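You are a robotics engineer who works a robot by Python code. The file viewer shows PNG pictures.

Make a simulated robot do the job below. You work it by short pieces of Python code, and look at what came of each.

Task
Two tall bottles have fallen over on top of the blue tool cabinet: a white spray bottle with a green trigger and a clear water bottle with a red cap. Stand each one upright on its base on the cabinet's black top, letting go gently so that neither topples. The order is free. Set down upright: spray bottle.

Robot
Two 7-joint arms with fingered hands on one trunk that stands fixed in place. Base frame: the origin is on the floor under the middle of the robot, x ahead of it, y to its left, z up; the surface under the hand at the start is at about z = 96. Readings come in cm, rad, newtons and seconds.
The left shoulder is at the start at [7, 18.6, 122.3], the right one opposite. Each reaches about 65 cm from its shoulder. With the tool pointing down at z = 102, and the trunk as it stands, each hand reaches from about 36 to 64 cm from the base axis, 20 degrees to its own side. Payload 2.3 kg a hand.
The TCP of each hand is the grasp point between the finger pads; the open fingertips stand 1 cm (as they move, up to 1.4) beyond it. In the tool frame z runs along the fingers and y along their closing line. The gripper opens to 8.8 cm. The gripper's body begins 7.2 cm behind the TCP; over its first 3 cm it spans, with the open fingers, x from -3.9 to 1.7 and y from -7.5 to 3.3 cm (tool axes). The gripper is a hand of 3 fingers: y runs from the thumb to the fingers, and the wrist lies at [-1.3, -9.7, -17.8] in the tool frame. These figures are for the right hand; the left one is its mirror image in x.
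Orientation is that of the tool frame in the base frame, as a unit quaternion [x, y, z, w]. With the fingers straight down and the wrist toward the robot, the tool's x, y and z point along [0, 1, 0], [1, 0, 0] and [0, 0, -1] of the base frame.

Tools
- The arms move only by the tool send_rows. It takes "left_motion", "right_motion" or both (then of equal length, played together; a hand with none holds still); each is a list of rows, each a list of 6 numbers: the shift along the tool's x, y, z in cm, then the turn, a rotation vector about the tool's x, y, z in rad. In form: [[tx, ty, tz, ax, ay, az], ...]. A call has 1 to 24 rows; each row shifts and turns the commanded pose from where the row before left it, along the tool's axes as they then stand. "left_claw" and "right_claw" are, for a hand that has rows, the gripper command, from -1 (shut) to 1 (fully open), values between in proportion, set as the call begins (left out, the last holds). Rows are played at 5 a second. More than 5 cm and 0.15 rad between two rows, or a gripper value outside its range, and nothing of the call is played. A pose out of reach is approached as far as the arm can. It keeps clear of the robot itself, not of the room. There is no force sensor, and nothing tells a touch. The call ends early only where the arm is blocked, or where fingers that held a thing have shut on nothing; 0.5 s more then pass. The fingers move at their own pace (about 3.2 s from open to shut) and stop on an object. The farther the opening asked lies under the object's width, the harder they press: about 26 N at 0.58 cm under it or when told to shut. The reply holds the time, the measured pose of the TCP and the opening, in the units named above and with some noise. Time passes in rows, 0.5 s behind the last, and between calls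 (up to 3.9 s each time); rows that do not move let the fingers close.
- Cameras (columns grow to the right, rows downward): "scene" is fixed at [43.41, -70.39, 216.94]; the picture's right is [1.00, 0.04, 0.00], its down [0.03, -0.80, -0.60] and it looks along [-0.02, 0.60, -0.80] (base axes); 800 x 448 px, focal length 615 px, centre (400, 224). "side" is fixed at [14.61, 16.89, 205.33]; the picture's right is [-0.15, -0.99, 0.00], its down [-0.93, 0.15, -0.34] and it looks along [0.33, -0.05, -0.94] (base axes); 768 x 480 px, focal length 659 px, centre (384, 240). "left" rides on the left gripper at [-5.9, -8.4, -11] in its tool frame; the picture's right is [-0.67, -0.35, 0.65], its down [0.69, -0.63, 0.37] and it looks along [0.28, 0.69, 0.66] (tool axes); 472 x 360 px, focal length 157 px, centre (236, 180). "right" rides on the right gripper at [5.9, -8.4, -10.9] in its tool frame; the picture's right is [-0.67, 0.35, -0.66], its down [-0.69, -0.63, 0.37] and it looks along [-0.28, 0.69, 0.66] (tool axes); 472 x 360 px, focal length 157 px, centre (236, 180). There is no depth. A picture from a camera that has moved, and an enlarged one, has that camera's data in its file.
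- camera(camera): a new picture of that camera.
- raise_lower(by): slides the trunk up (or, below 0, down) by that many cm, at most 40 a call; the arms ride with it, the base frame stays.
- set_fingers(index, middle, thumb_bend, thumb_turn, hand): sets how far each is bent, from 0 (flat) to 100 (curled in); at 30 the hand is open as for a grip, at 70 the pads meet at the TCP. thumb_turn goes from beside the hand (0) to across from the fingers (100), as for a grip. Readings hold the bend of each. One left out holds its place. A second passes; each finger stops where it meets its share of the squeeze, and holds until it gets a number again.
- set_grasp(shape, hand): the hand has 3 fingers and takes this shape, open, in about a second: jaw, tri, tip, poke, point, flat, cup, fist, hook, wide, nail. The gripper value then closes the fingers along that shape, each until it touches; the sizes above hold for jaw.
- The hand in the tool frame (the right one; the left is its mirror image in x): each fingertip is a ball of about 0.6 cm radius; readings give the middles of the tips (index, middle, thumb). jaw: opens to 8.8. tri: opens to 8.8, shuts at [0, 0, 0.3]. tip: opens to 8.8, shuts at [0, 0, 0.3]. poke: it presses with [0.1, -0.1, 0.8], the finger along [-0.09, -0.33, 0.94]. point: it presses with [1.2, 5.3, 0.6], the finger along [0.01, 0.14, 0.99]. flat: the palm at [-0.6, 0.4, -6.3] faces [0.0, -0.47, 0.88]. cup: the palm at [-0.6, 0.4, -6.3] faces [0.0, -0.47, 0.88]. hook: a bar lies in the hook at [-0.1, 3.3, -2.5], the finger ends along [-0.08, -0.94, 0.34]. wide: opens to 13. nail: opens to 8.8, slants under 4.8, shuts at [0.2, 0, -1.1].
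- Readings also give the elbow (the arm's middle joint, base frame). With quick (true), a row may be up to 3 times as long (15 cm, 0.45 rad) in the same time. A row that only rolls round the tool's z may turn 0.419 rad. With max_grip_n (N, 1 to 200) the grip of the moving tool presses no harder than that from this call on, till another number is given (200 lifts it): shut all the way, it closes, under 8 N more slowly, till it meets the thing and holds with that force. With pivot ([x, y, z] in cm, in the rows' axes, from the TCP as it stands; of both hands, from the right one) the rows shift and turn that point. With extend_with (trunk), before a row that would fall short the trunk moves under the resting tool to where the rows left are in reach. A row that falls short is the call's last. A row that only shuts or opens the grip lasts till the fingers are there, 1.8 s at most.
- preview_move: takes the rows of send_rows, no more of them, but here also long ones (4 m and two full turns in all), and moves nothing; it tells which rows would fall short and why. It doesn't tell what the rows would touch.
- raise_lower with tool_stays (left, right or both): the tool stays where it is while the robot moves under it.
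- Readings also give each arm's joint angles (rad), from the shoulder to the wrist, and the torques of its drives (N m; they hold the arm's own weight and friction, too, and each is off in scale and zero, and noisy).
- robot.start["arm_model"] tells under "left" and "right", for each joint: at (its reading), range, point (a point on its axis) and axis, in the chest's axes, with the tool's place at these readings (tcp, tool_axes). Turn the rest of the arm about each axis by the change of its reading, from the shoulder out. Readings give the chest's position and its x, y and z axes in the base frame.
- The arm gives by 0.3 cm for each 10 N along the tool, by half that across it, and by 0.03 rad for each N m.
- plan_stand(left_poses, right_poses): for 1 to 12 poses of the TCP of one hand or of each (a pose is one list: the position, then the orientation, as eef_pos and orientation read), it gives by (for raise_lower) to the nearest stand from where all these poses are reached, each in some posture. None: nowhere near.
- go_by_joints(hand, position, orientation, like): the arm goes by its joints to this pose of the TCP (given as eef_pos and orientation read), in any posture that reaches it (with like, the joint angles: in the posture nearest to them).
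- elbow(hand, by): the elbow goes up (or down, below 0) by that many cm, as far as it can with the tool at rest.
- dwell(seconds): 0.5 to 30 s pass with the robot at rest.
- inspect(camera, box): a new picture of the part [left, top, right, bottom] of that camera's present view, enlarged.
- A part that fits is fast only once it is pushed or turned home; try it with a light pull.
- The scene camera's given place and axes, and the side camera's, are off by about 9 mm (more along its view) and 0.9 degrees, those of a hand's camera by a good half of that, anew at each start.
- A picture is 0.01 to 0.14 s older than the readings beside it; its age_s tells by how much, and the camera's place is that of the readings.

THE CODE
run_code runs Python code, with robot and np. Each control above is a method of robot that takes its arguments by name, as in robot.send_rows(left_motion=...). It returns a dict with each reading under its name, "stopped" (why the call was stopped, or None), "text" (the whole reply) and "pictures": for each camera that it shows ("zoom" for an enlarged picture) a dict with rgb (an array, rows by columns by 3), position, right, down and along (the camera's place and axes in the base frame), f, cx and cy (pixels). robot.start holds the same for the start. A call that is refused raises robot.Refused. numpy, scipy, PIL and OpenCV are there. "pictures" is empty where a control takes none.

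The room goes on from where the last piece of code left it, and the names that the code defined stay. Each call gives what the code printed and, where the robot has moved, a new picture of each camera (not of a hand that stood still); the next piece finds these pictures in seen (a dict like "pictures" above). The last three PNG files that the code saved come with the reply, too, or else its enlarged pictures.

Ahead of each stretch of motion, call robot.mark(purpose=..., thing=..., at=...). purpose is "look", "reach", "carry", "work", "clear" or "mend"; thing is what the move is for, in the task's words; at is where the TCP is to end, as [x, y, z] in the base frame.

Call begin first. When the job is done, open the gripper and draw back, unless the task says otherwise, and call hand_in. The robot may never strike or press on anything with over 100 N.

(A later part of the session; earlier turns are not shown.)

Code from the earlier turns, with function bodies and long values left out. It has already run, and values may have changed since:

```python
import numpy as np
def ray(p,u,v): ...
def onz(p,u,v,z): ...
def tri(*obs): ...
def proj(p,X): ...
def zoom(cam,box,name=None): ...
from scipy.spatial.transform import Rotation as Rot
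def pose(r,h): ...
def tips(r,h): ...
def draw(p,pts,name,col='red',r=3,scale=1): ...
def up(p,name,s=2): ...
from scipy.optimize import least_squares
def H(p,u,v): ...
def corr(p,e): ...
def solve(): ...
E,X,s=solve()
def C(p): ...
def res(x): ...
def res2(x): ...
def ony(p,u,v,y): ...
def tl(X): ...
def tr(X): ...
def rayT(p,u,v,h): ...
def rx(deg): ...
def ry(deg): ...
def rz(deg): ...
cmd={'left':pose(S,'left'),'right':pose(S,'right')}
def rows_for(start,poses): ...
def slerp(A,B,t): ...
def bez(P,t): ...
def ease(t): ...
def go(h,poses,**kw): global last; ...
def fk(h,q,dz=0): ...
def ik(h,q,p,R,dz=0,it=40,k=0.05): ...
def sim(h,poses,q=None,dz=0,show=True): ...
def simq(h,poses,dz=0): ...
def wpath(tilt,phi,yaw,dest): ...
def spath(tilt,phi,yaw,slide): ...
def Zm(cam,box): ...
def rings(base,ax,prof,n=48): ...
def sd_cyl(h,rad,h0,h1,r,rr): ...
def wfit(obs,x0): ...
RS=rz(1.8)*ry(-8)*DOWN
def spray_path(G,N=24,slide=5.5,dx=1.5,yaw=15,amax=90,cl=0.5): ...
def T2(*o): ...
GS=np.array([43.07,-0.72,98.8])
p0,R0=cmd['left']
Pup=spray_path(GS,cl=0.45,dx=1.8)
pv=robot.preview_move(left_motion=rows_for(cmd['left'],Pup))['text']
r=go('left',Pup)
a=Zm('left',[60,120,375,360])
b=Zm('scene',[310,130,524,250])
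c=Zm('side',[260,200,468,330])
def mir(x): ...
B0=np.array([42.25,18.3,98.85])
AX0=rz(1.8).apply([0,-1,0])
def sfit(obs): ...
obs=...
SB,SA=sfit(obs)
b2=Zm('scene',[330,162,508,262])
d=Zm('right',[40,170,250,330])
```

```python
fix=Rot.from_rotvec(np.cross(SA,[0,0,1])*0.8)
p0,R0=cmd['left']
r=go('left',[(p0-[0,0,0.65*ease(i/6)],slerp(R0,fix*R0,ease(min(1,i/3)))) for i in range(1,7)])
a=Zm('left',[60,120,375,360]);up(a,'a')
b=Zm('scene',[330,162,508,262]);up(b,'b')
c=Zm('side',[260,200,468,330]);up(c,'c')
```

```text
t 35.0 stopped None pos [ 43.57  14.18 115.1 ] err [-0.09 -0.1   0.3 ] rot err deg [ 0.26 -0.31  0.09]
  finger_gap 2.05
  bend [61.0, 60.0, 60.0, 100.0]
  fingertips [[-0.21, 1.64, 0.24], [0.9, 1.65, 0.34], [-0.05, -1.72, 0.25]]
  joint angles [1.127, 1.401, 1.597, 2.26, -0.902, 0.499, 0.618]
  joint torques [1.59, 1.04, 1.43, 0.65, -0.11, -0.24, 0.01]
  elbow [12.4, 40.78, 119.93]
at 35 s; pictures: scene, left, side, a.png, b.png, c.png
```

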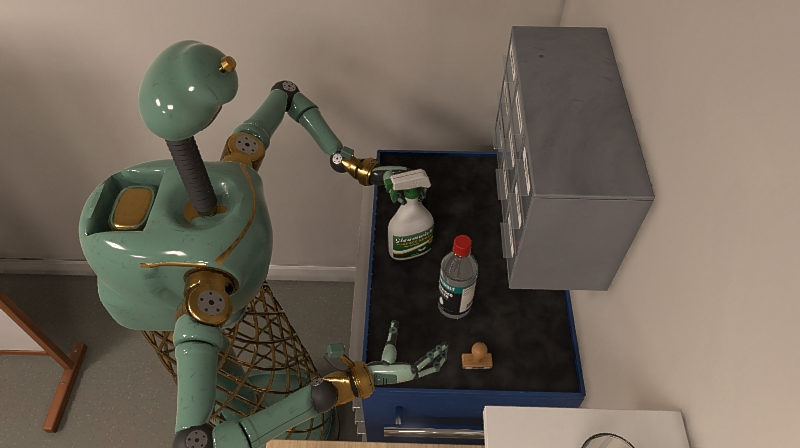

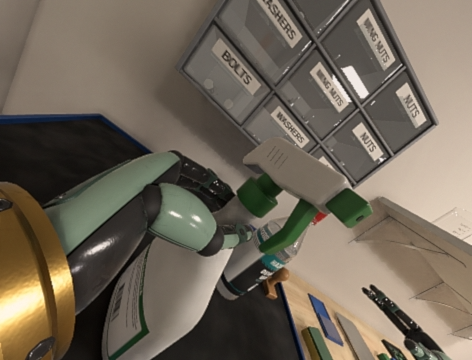

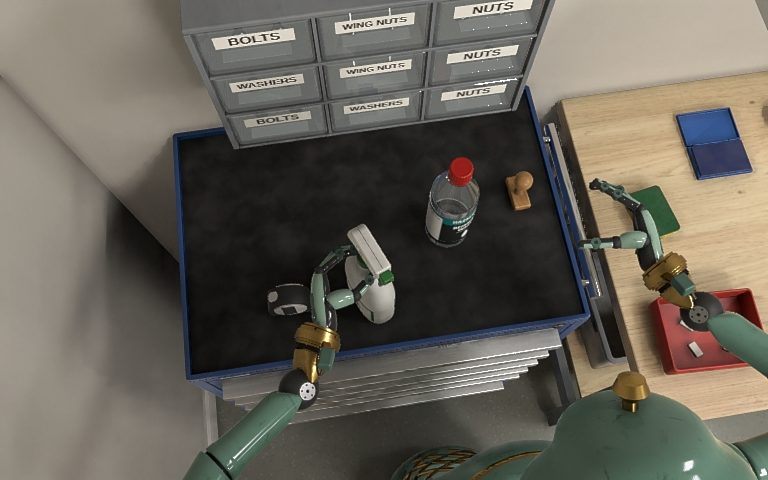

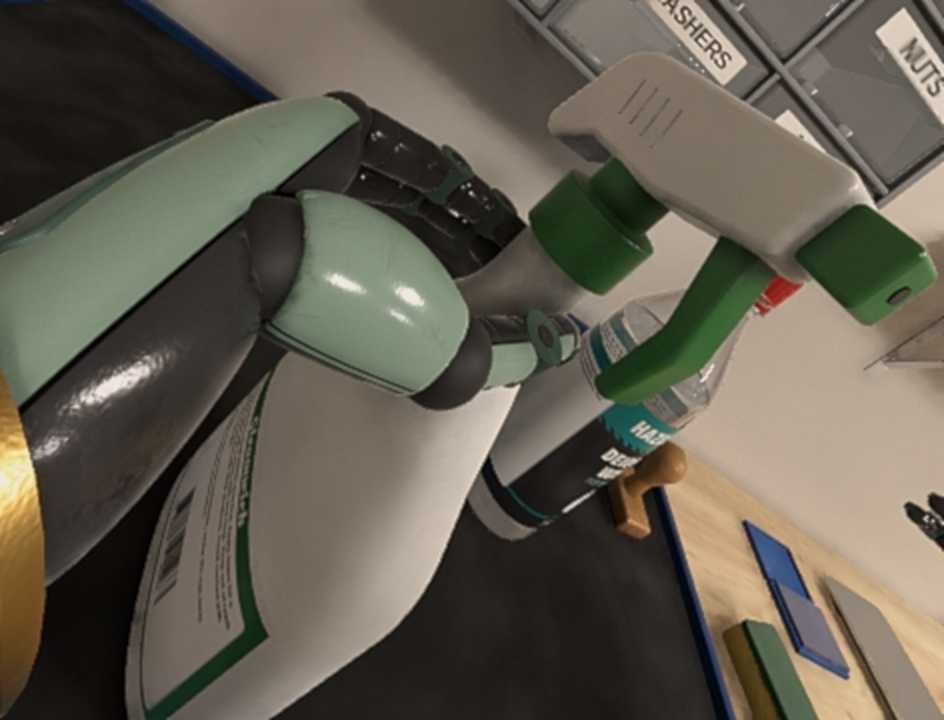

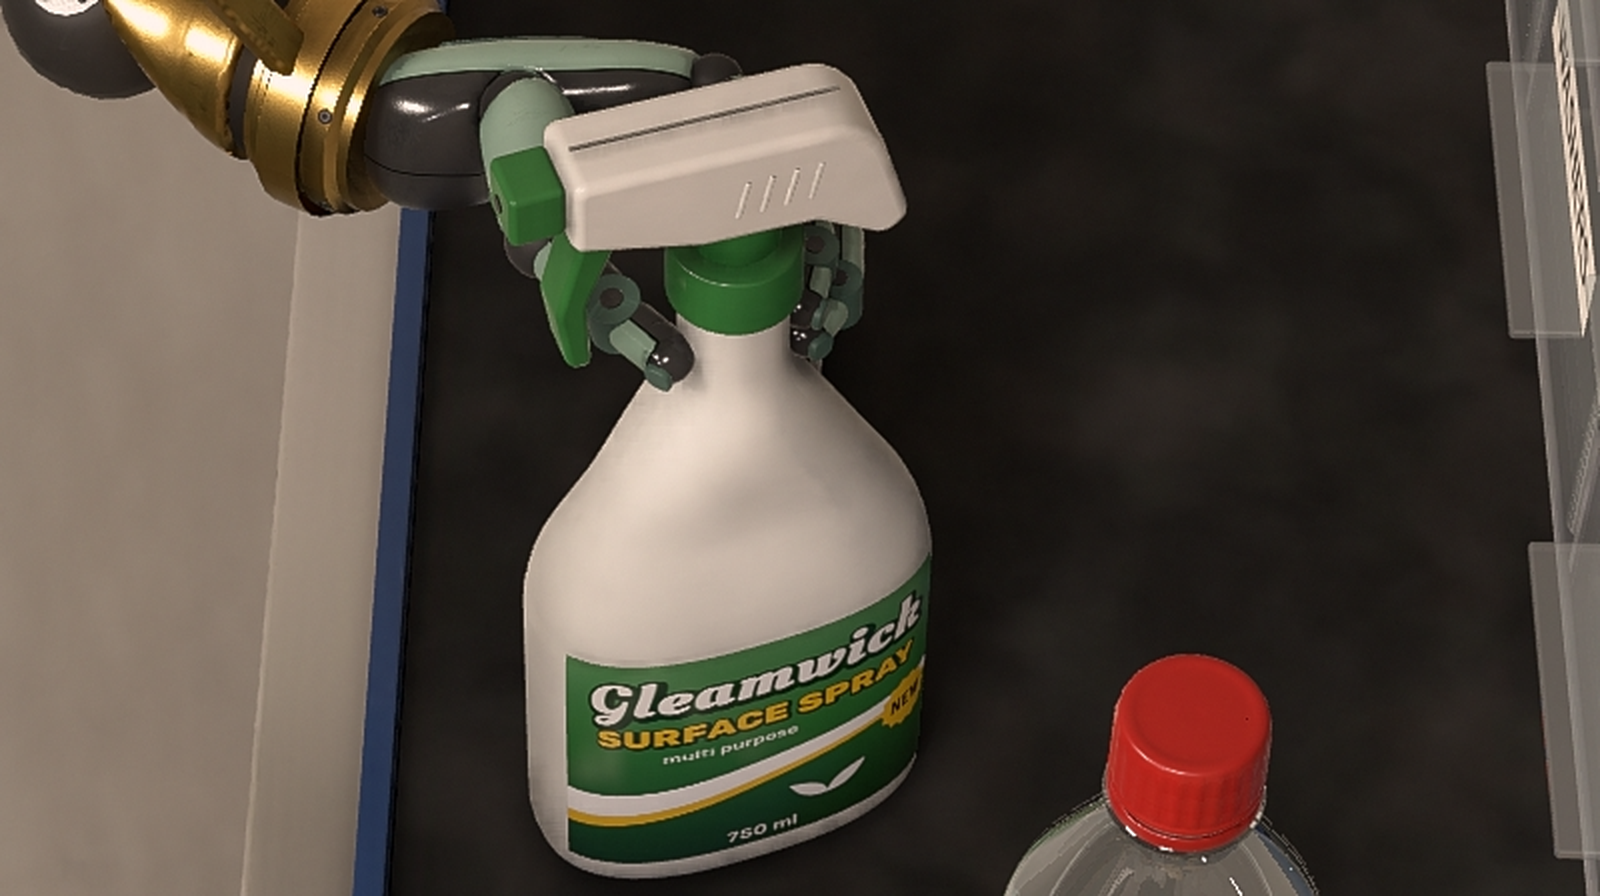

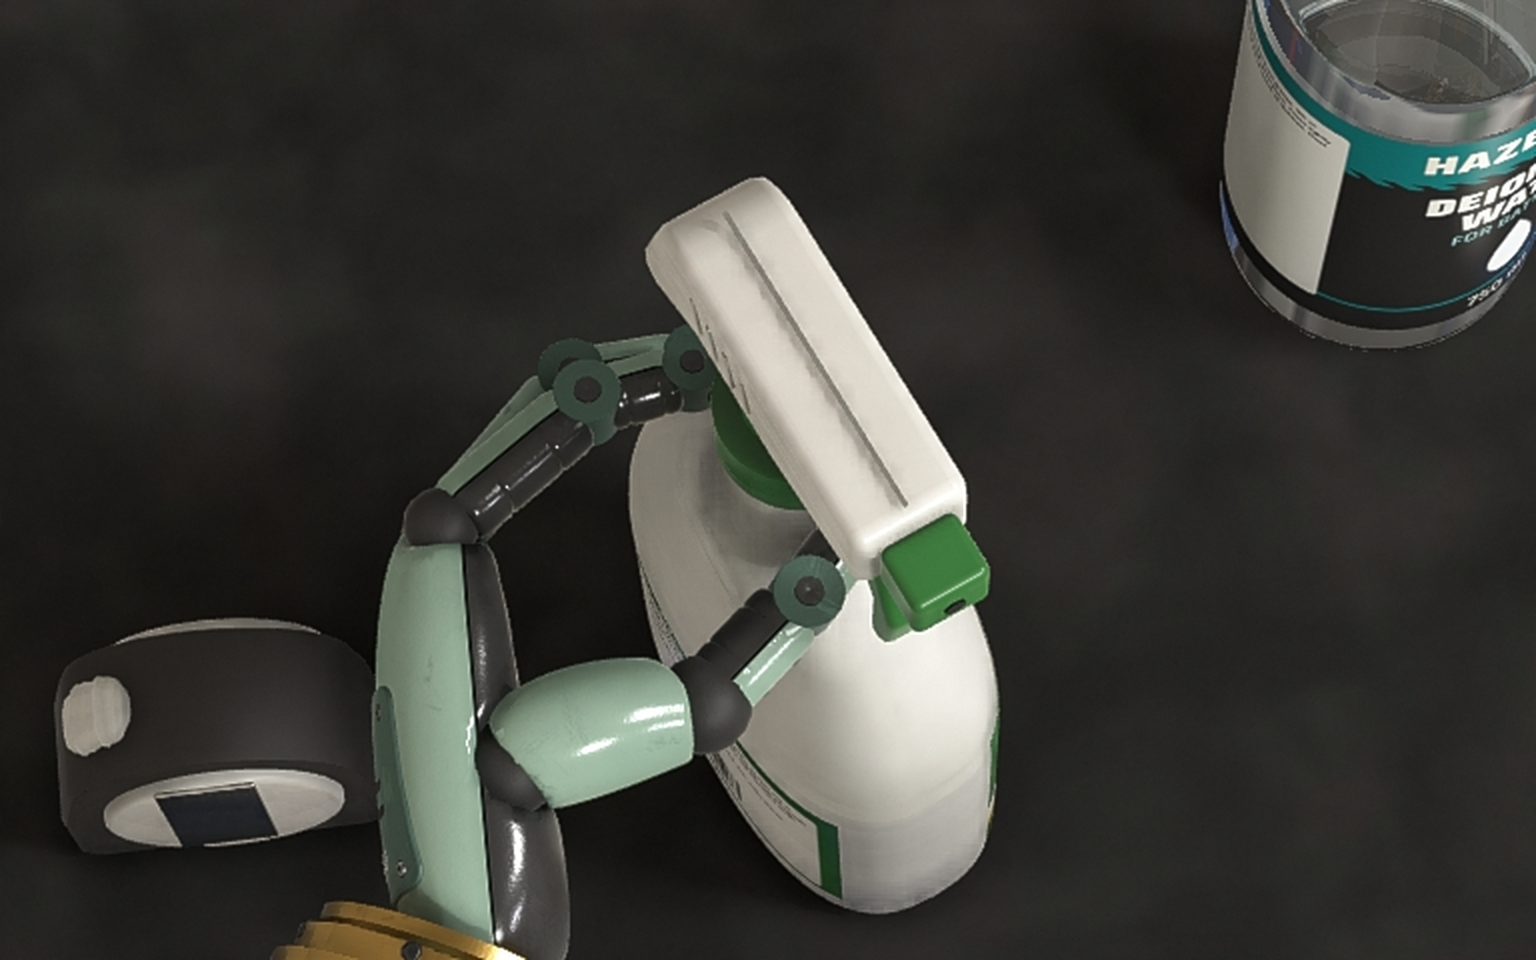

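```python
obs=[(X['D'],H(a,268,635)),(X['rib4'],H(a,671,121)),(X['rib1'],H(a,630,97)),
(X['D'],H(c,837,826)),(X['B'],H(c,842,900)),(X['rib4'],H(c,745,400)),(X['rib1'],H(c,696,314)),
(mir(X['rib4']),H(b,743,200)),(mir(X['rib1']),H(b,816,181))]
SB,SA=sfit(obs);assert np.degrees(np.hypot(*SA[:2]))<3
p0,R0=cmd['left'];p1=p0+[0,0,0.25]
endL=p1-R0.apply([0,0,14])+[0,0,2.5];N=12
Pret=[(bez([p1,p1-R0.apply([0,0,8]),endL],ease(i/N)),R0) for i in range(1,N+1)]
pv=robot.preview_move(left_motion=rows_for(cmd['left'],Pret))['text'];print(pv);assert 'every row' in pv
robot.mark(purpose='clear',thing='spray bottle',at=endL.round(1).tolist())
r=go('left',[(p0+(p1-p0)*min(1,i/2),R0) for i in range(1,6)],left_claw=0.0)
a=Zm('left',[130,130,392,330]);up(a,'a')
c=Zm('side',[260,200,468,330]);up(c,'c')
```

```text
base [43.38 13.95 96.02] tilt deg [0.03 0.79] res [0.05 0.25 0.03 0.06 0.   0.08 0.08 0.08 0.1 ]
every row is in reach
left fingertips at the last pose, as now bent (base frame): [[39.1, 27.4, 117.6], [39.2, 27.4, 116.6], [36.0, 26.0, 117.4]]
t 36.2 stopped None pos [ 43.54  14.22 115.12] err [-0.12 -0.06  0.07] rot err deg [0.3  0.05 0.09]
  finger_gap 4.39
  bend [50.0, 50.0, 50.0, 100.0]
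  fingertips [[-0.37, 2.82, 0.29], [0.95, 2.82, 0.24], [0.03, -3.02, 0.33]]
  joint angles [1.134, 1.401, 1.595, 2.262, -0.885, 0.494, 0.609]
  joint torques [3.25, 1.49, 2.84, 0.72, -0.24, 0.37, -0.01]
  elbow [12.4, 40.78, 119.93]
at 36 s; pictures: scene, left, side, a.png, c.png
```

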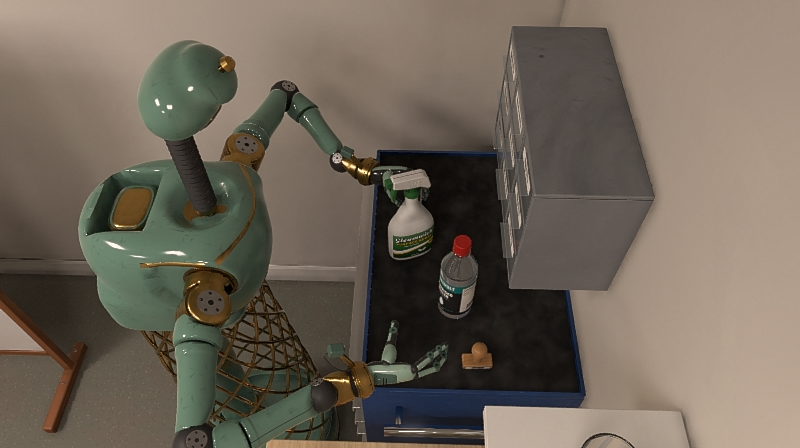

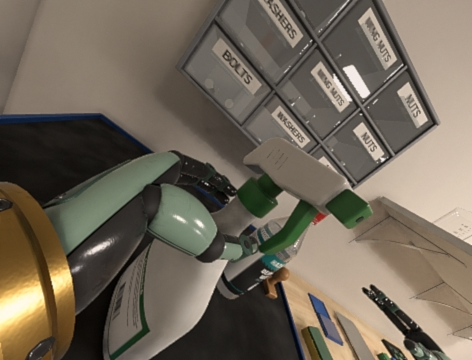

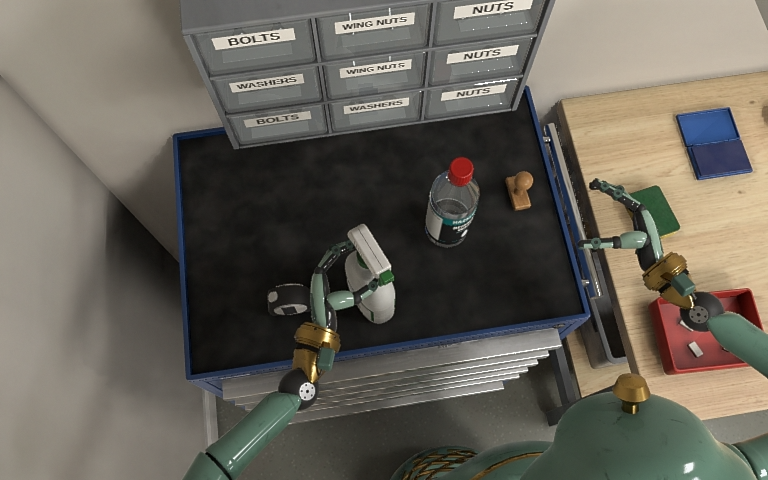

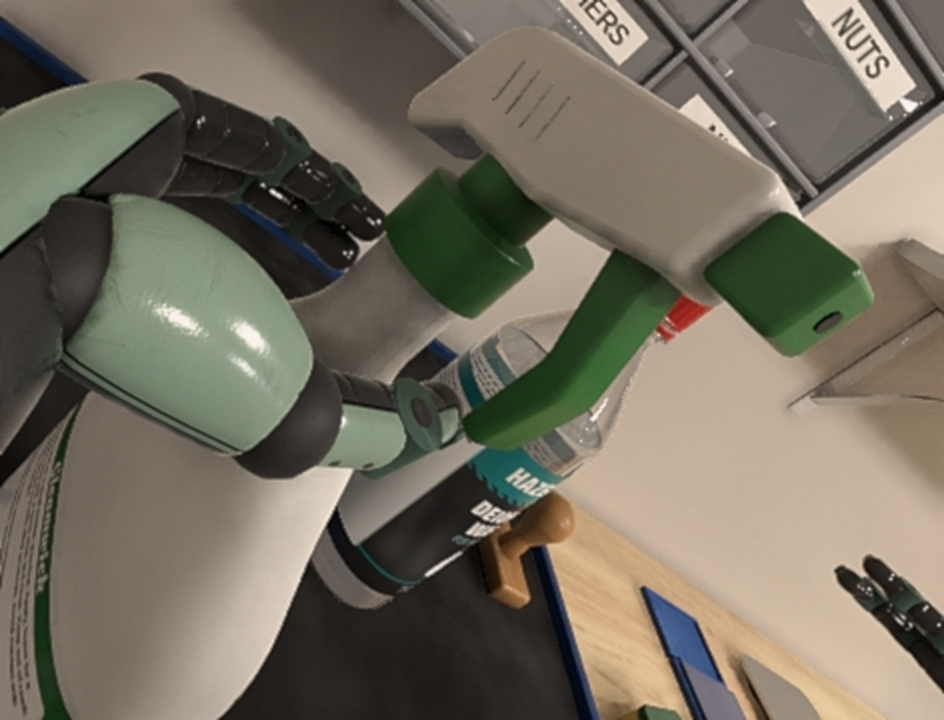

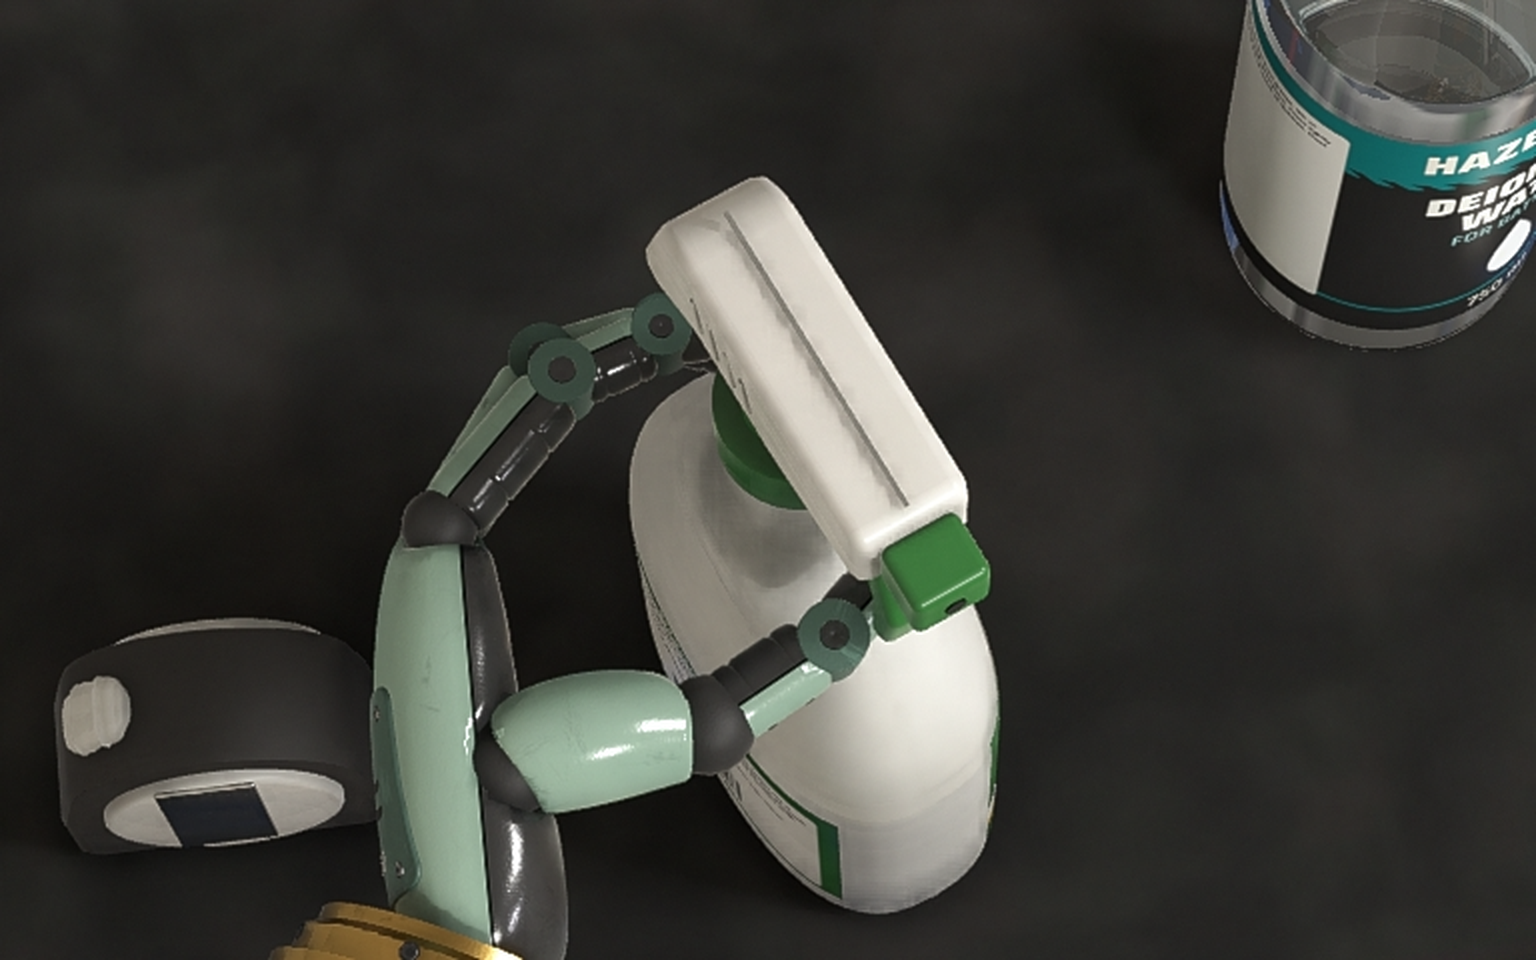

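```python
r=go('left',Pret[:5])
assert r['stopped'] is None
r=go('left',Pret[5:],left_claw=1)
b=Zm('scene',[330,140,620,400]);up(b,'b')
c=Zm('side',[230,130,598,360]);up(c,'c')
```

```text
t 37.9 stopped None pos [ 40.92  19.5  115.44] err [-0.33  0.02  0.11] rot err deg [0.14 0.25 0.2 ]
  finger_gap 4.4
  bend [50.0, 50.0, 50.0, 100.0]
  fingertips [[-0.55, 2.82, 0.29], [0.95, 2.82, 0.24], [-0.04, -2.96, 0.32]]
  joint angles [1.101, 1.642, 1.588, 2.243, -1.429, 0.415, 1.187]
  joint torques [2.44, 2.2, 2.62, 0.75, -0.18, 0.64, 0.01]
  elbow [7.6, 41.51, 122.03]
t 39.5 stopped None pos [ 37.51  26.98 117.25] err [-0.28 -0.01 -0.12] rot err deg [0.3  0.05 0.09]
  finger_gap 8.65
  bend [30.0, 30.0, 32.0, 97.0]
  fingertips [[-0.49, 4.84, 0.22], [0.91, 4.99, 0.42], [-0.02, -5.03, 0.08]]
  joint angles [0.915, 1.929, 1.726, 2.119, -2.126, 0.585, 1.997]
  joint torques [1.57, 3.12, 2.45, 0.08, 0.2, 0.61, -0.06]
  elbow [2.63, 40.77, 126.13]
at 40 s; pictures: scene, left, side, b.png, c.png
```

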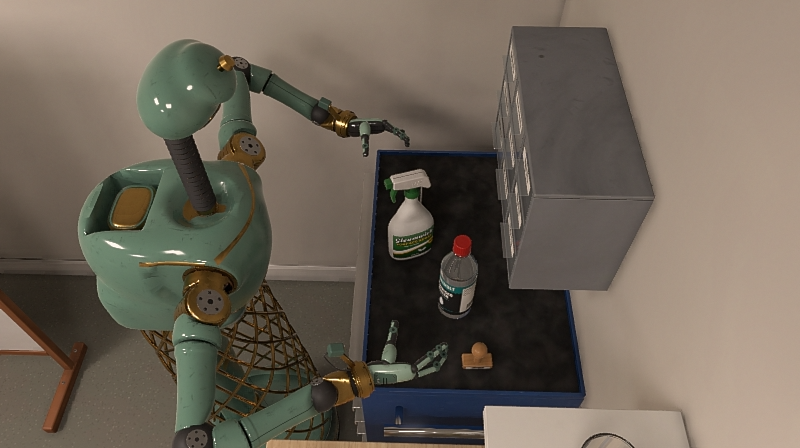

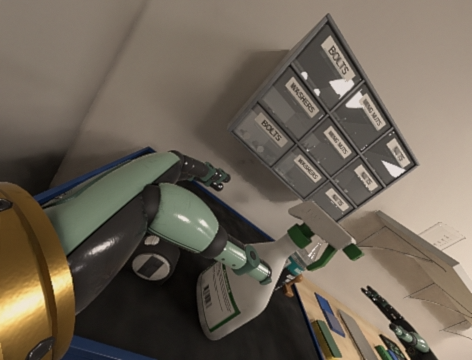

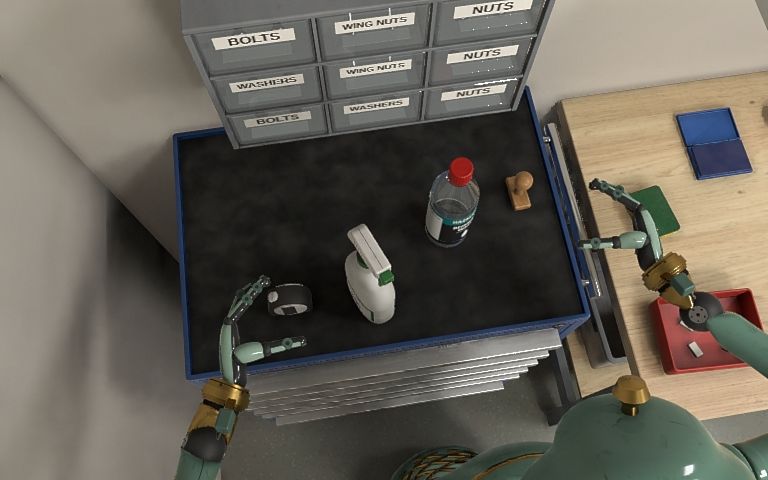

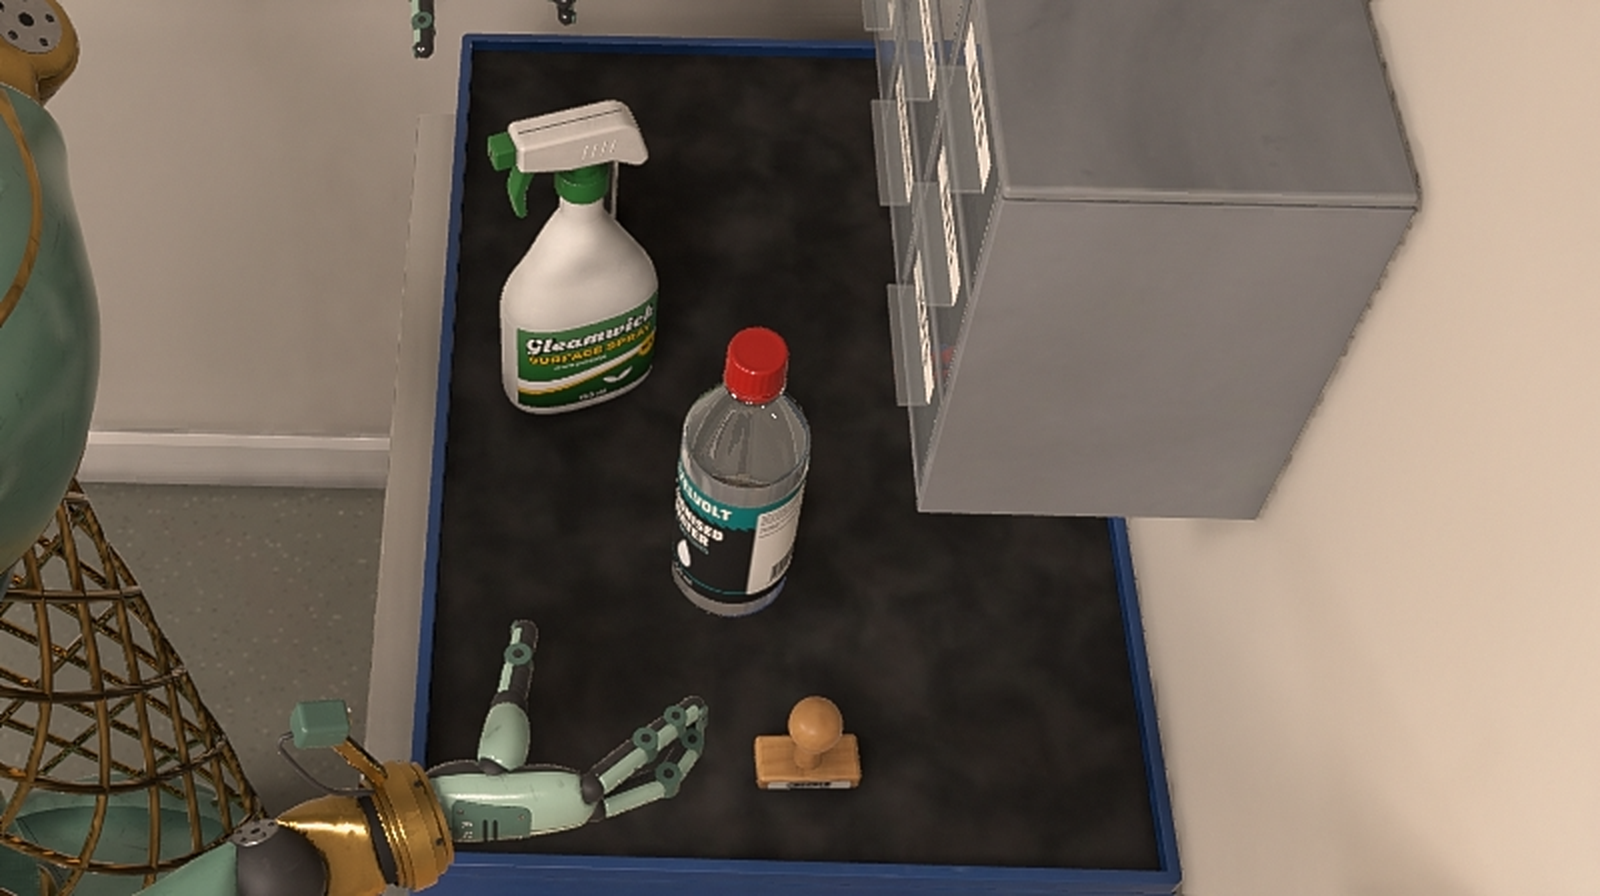

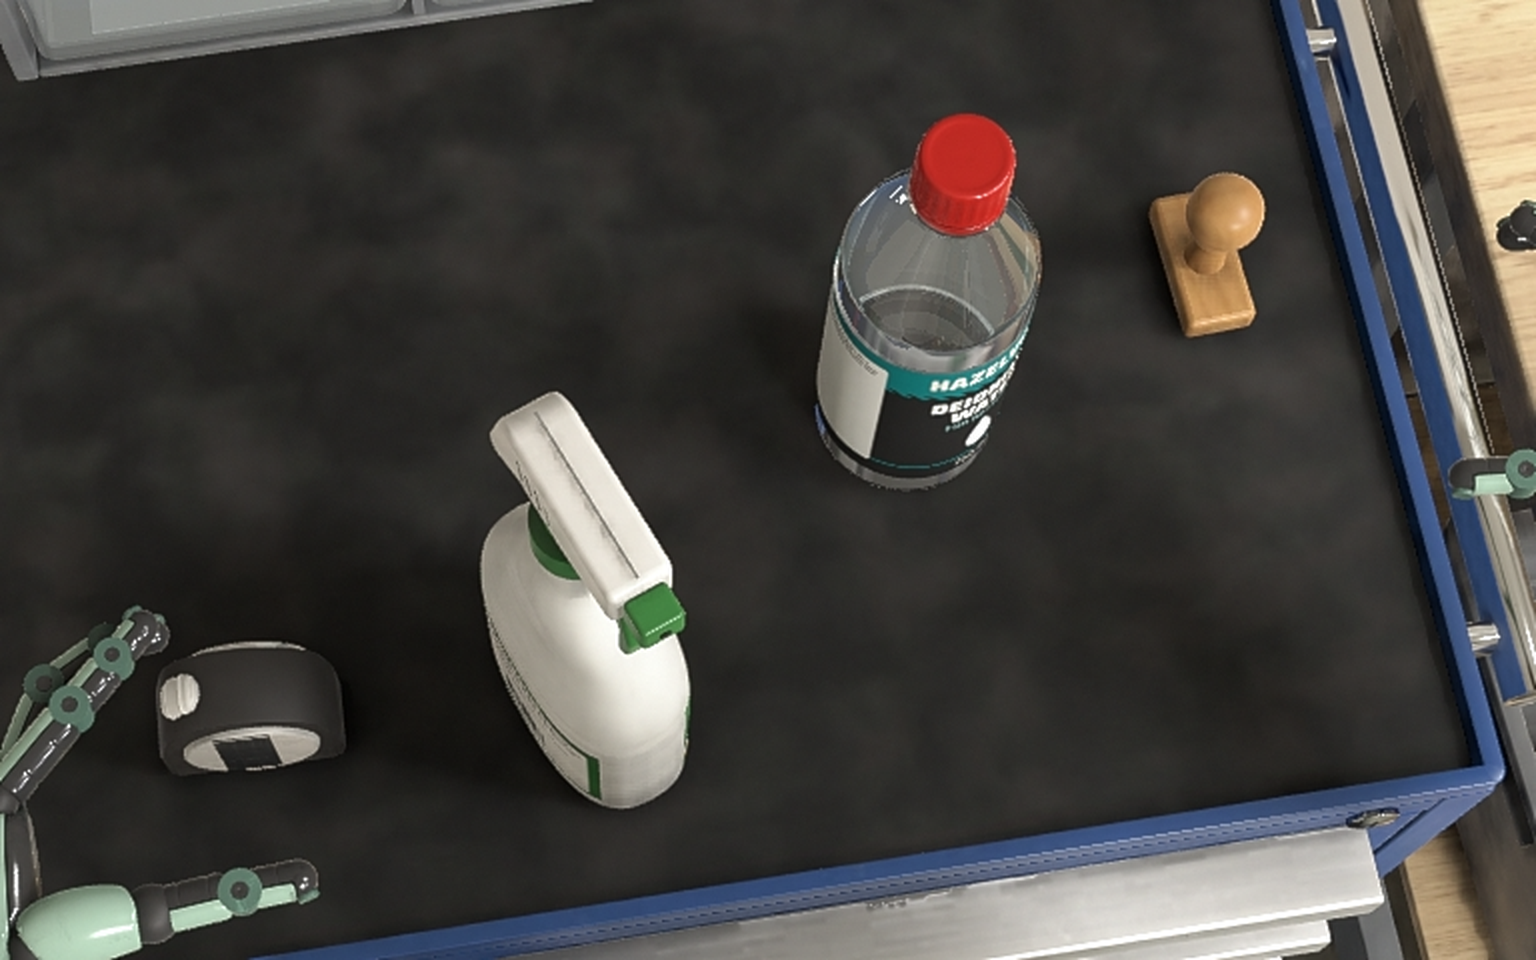

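Request:
hand_in()

```text
Handed in.
```

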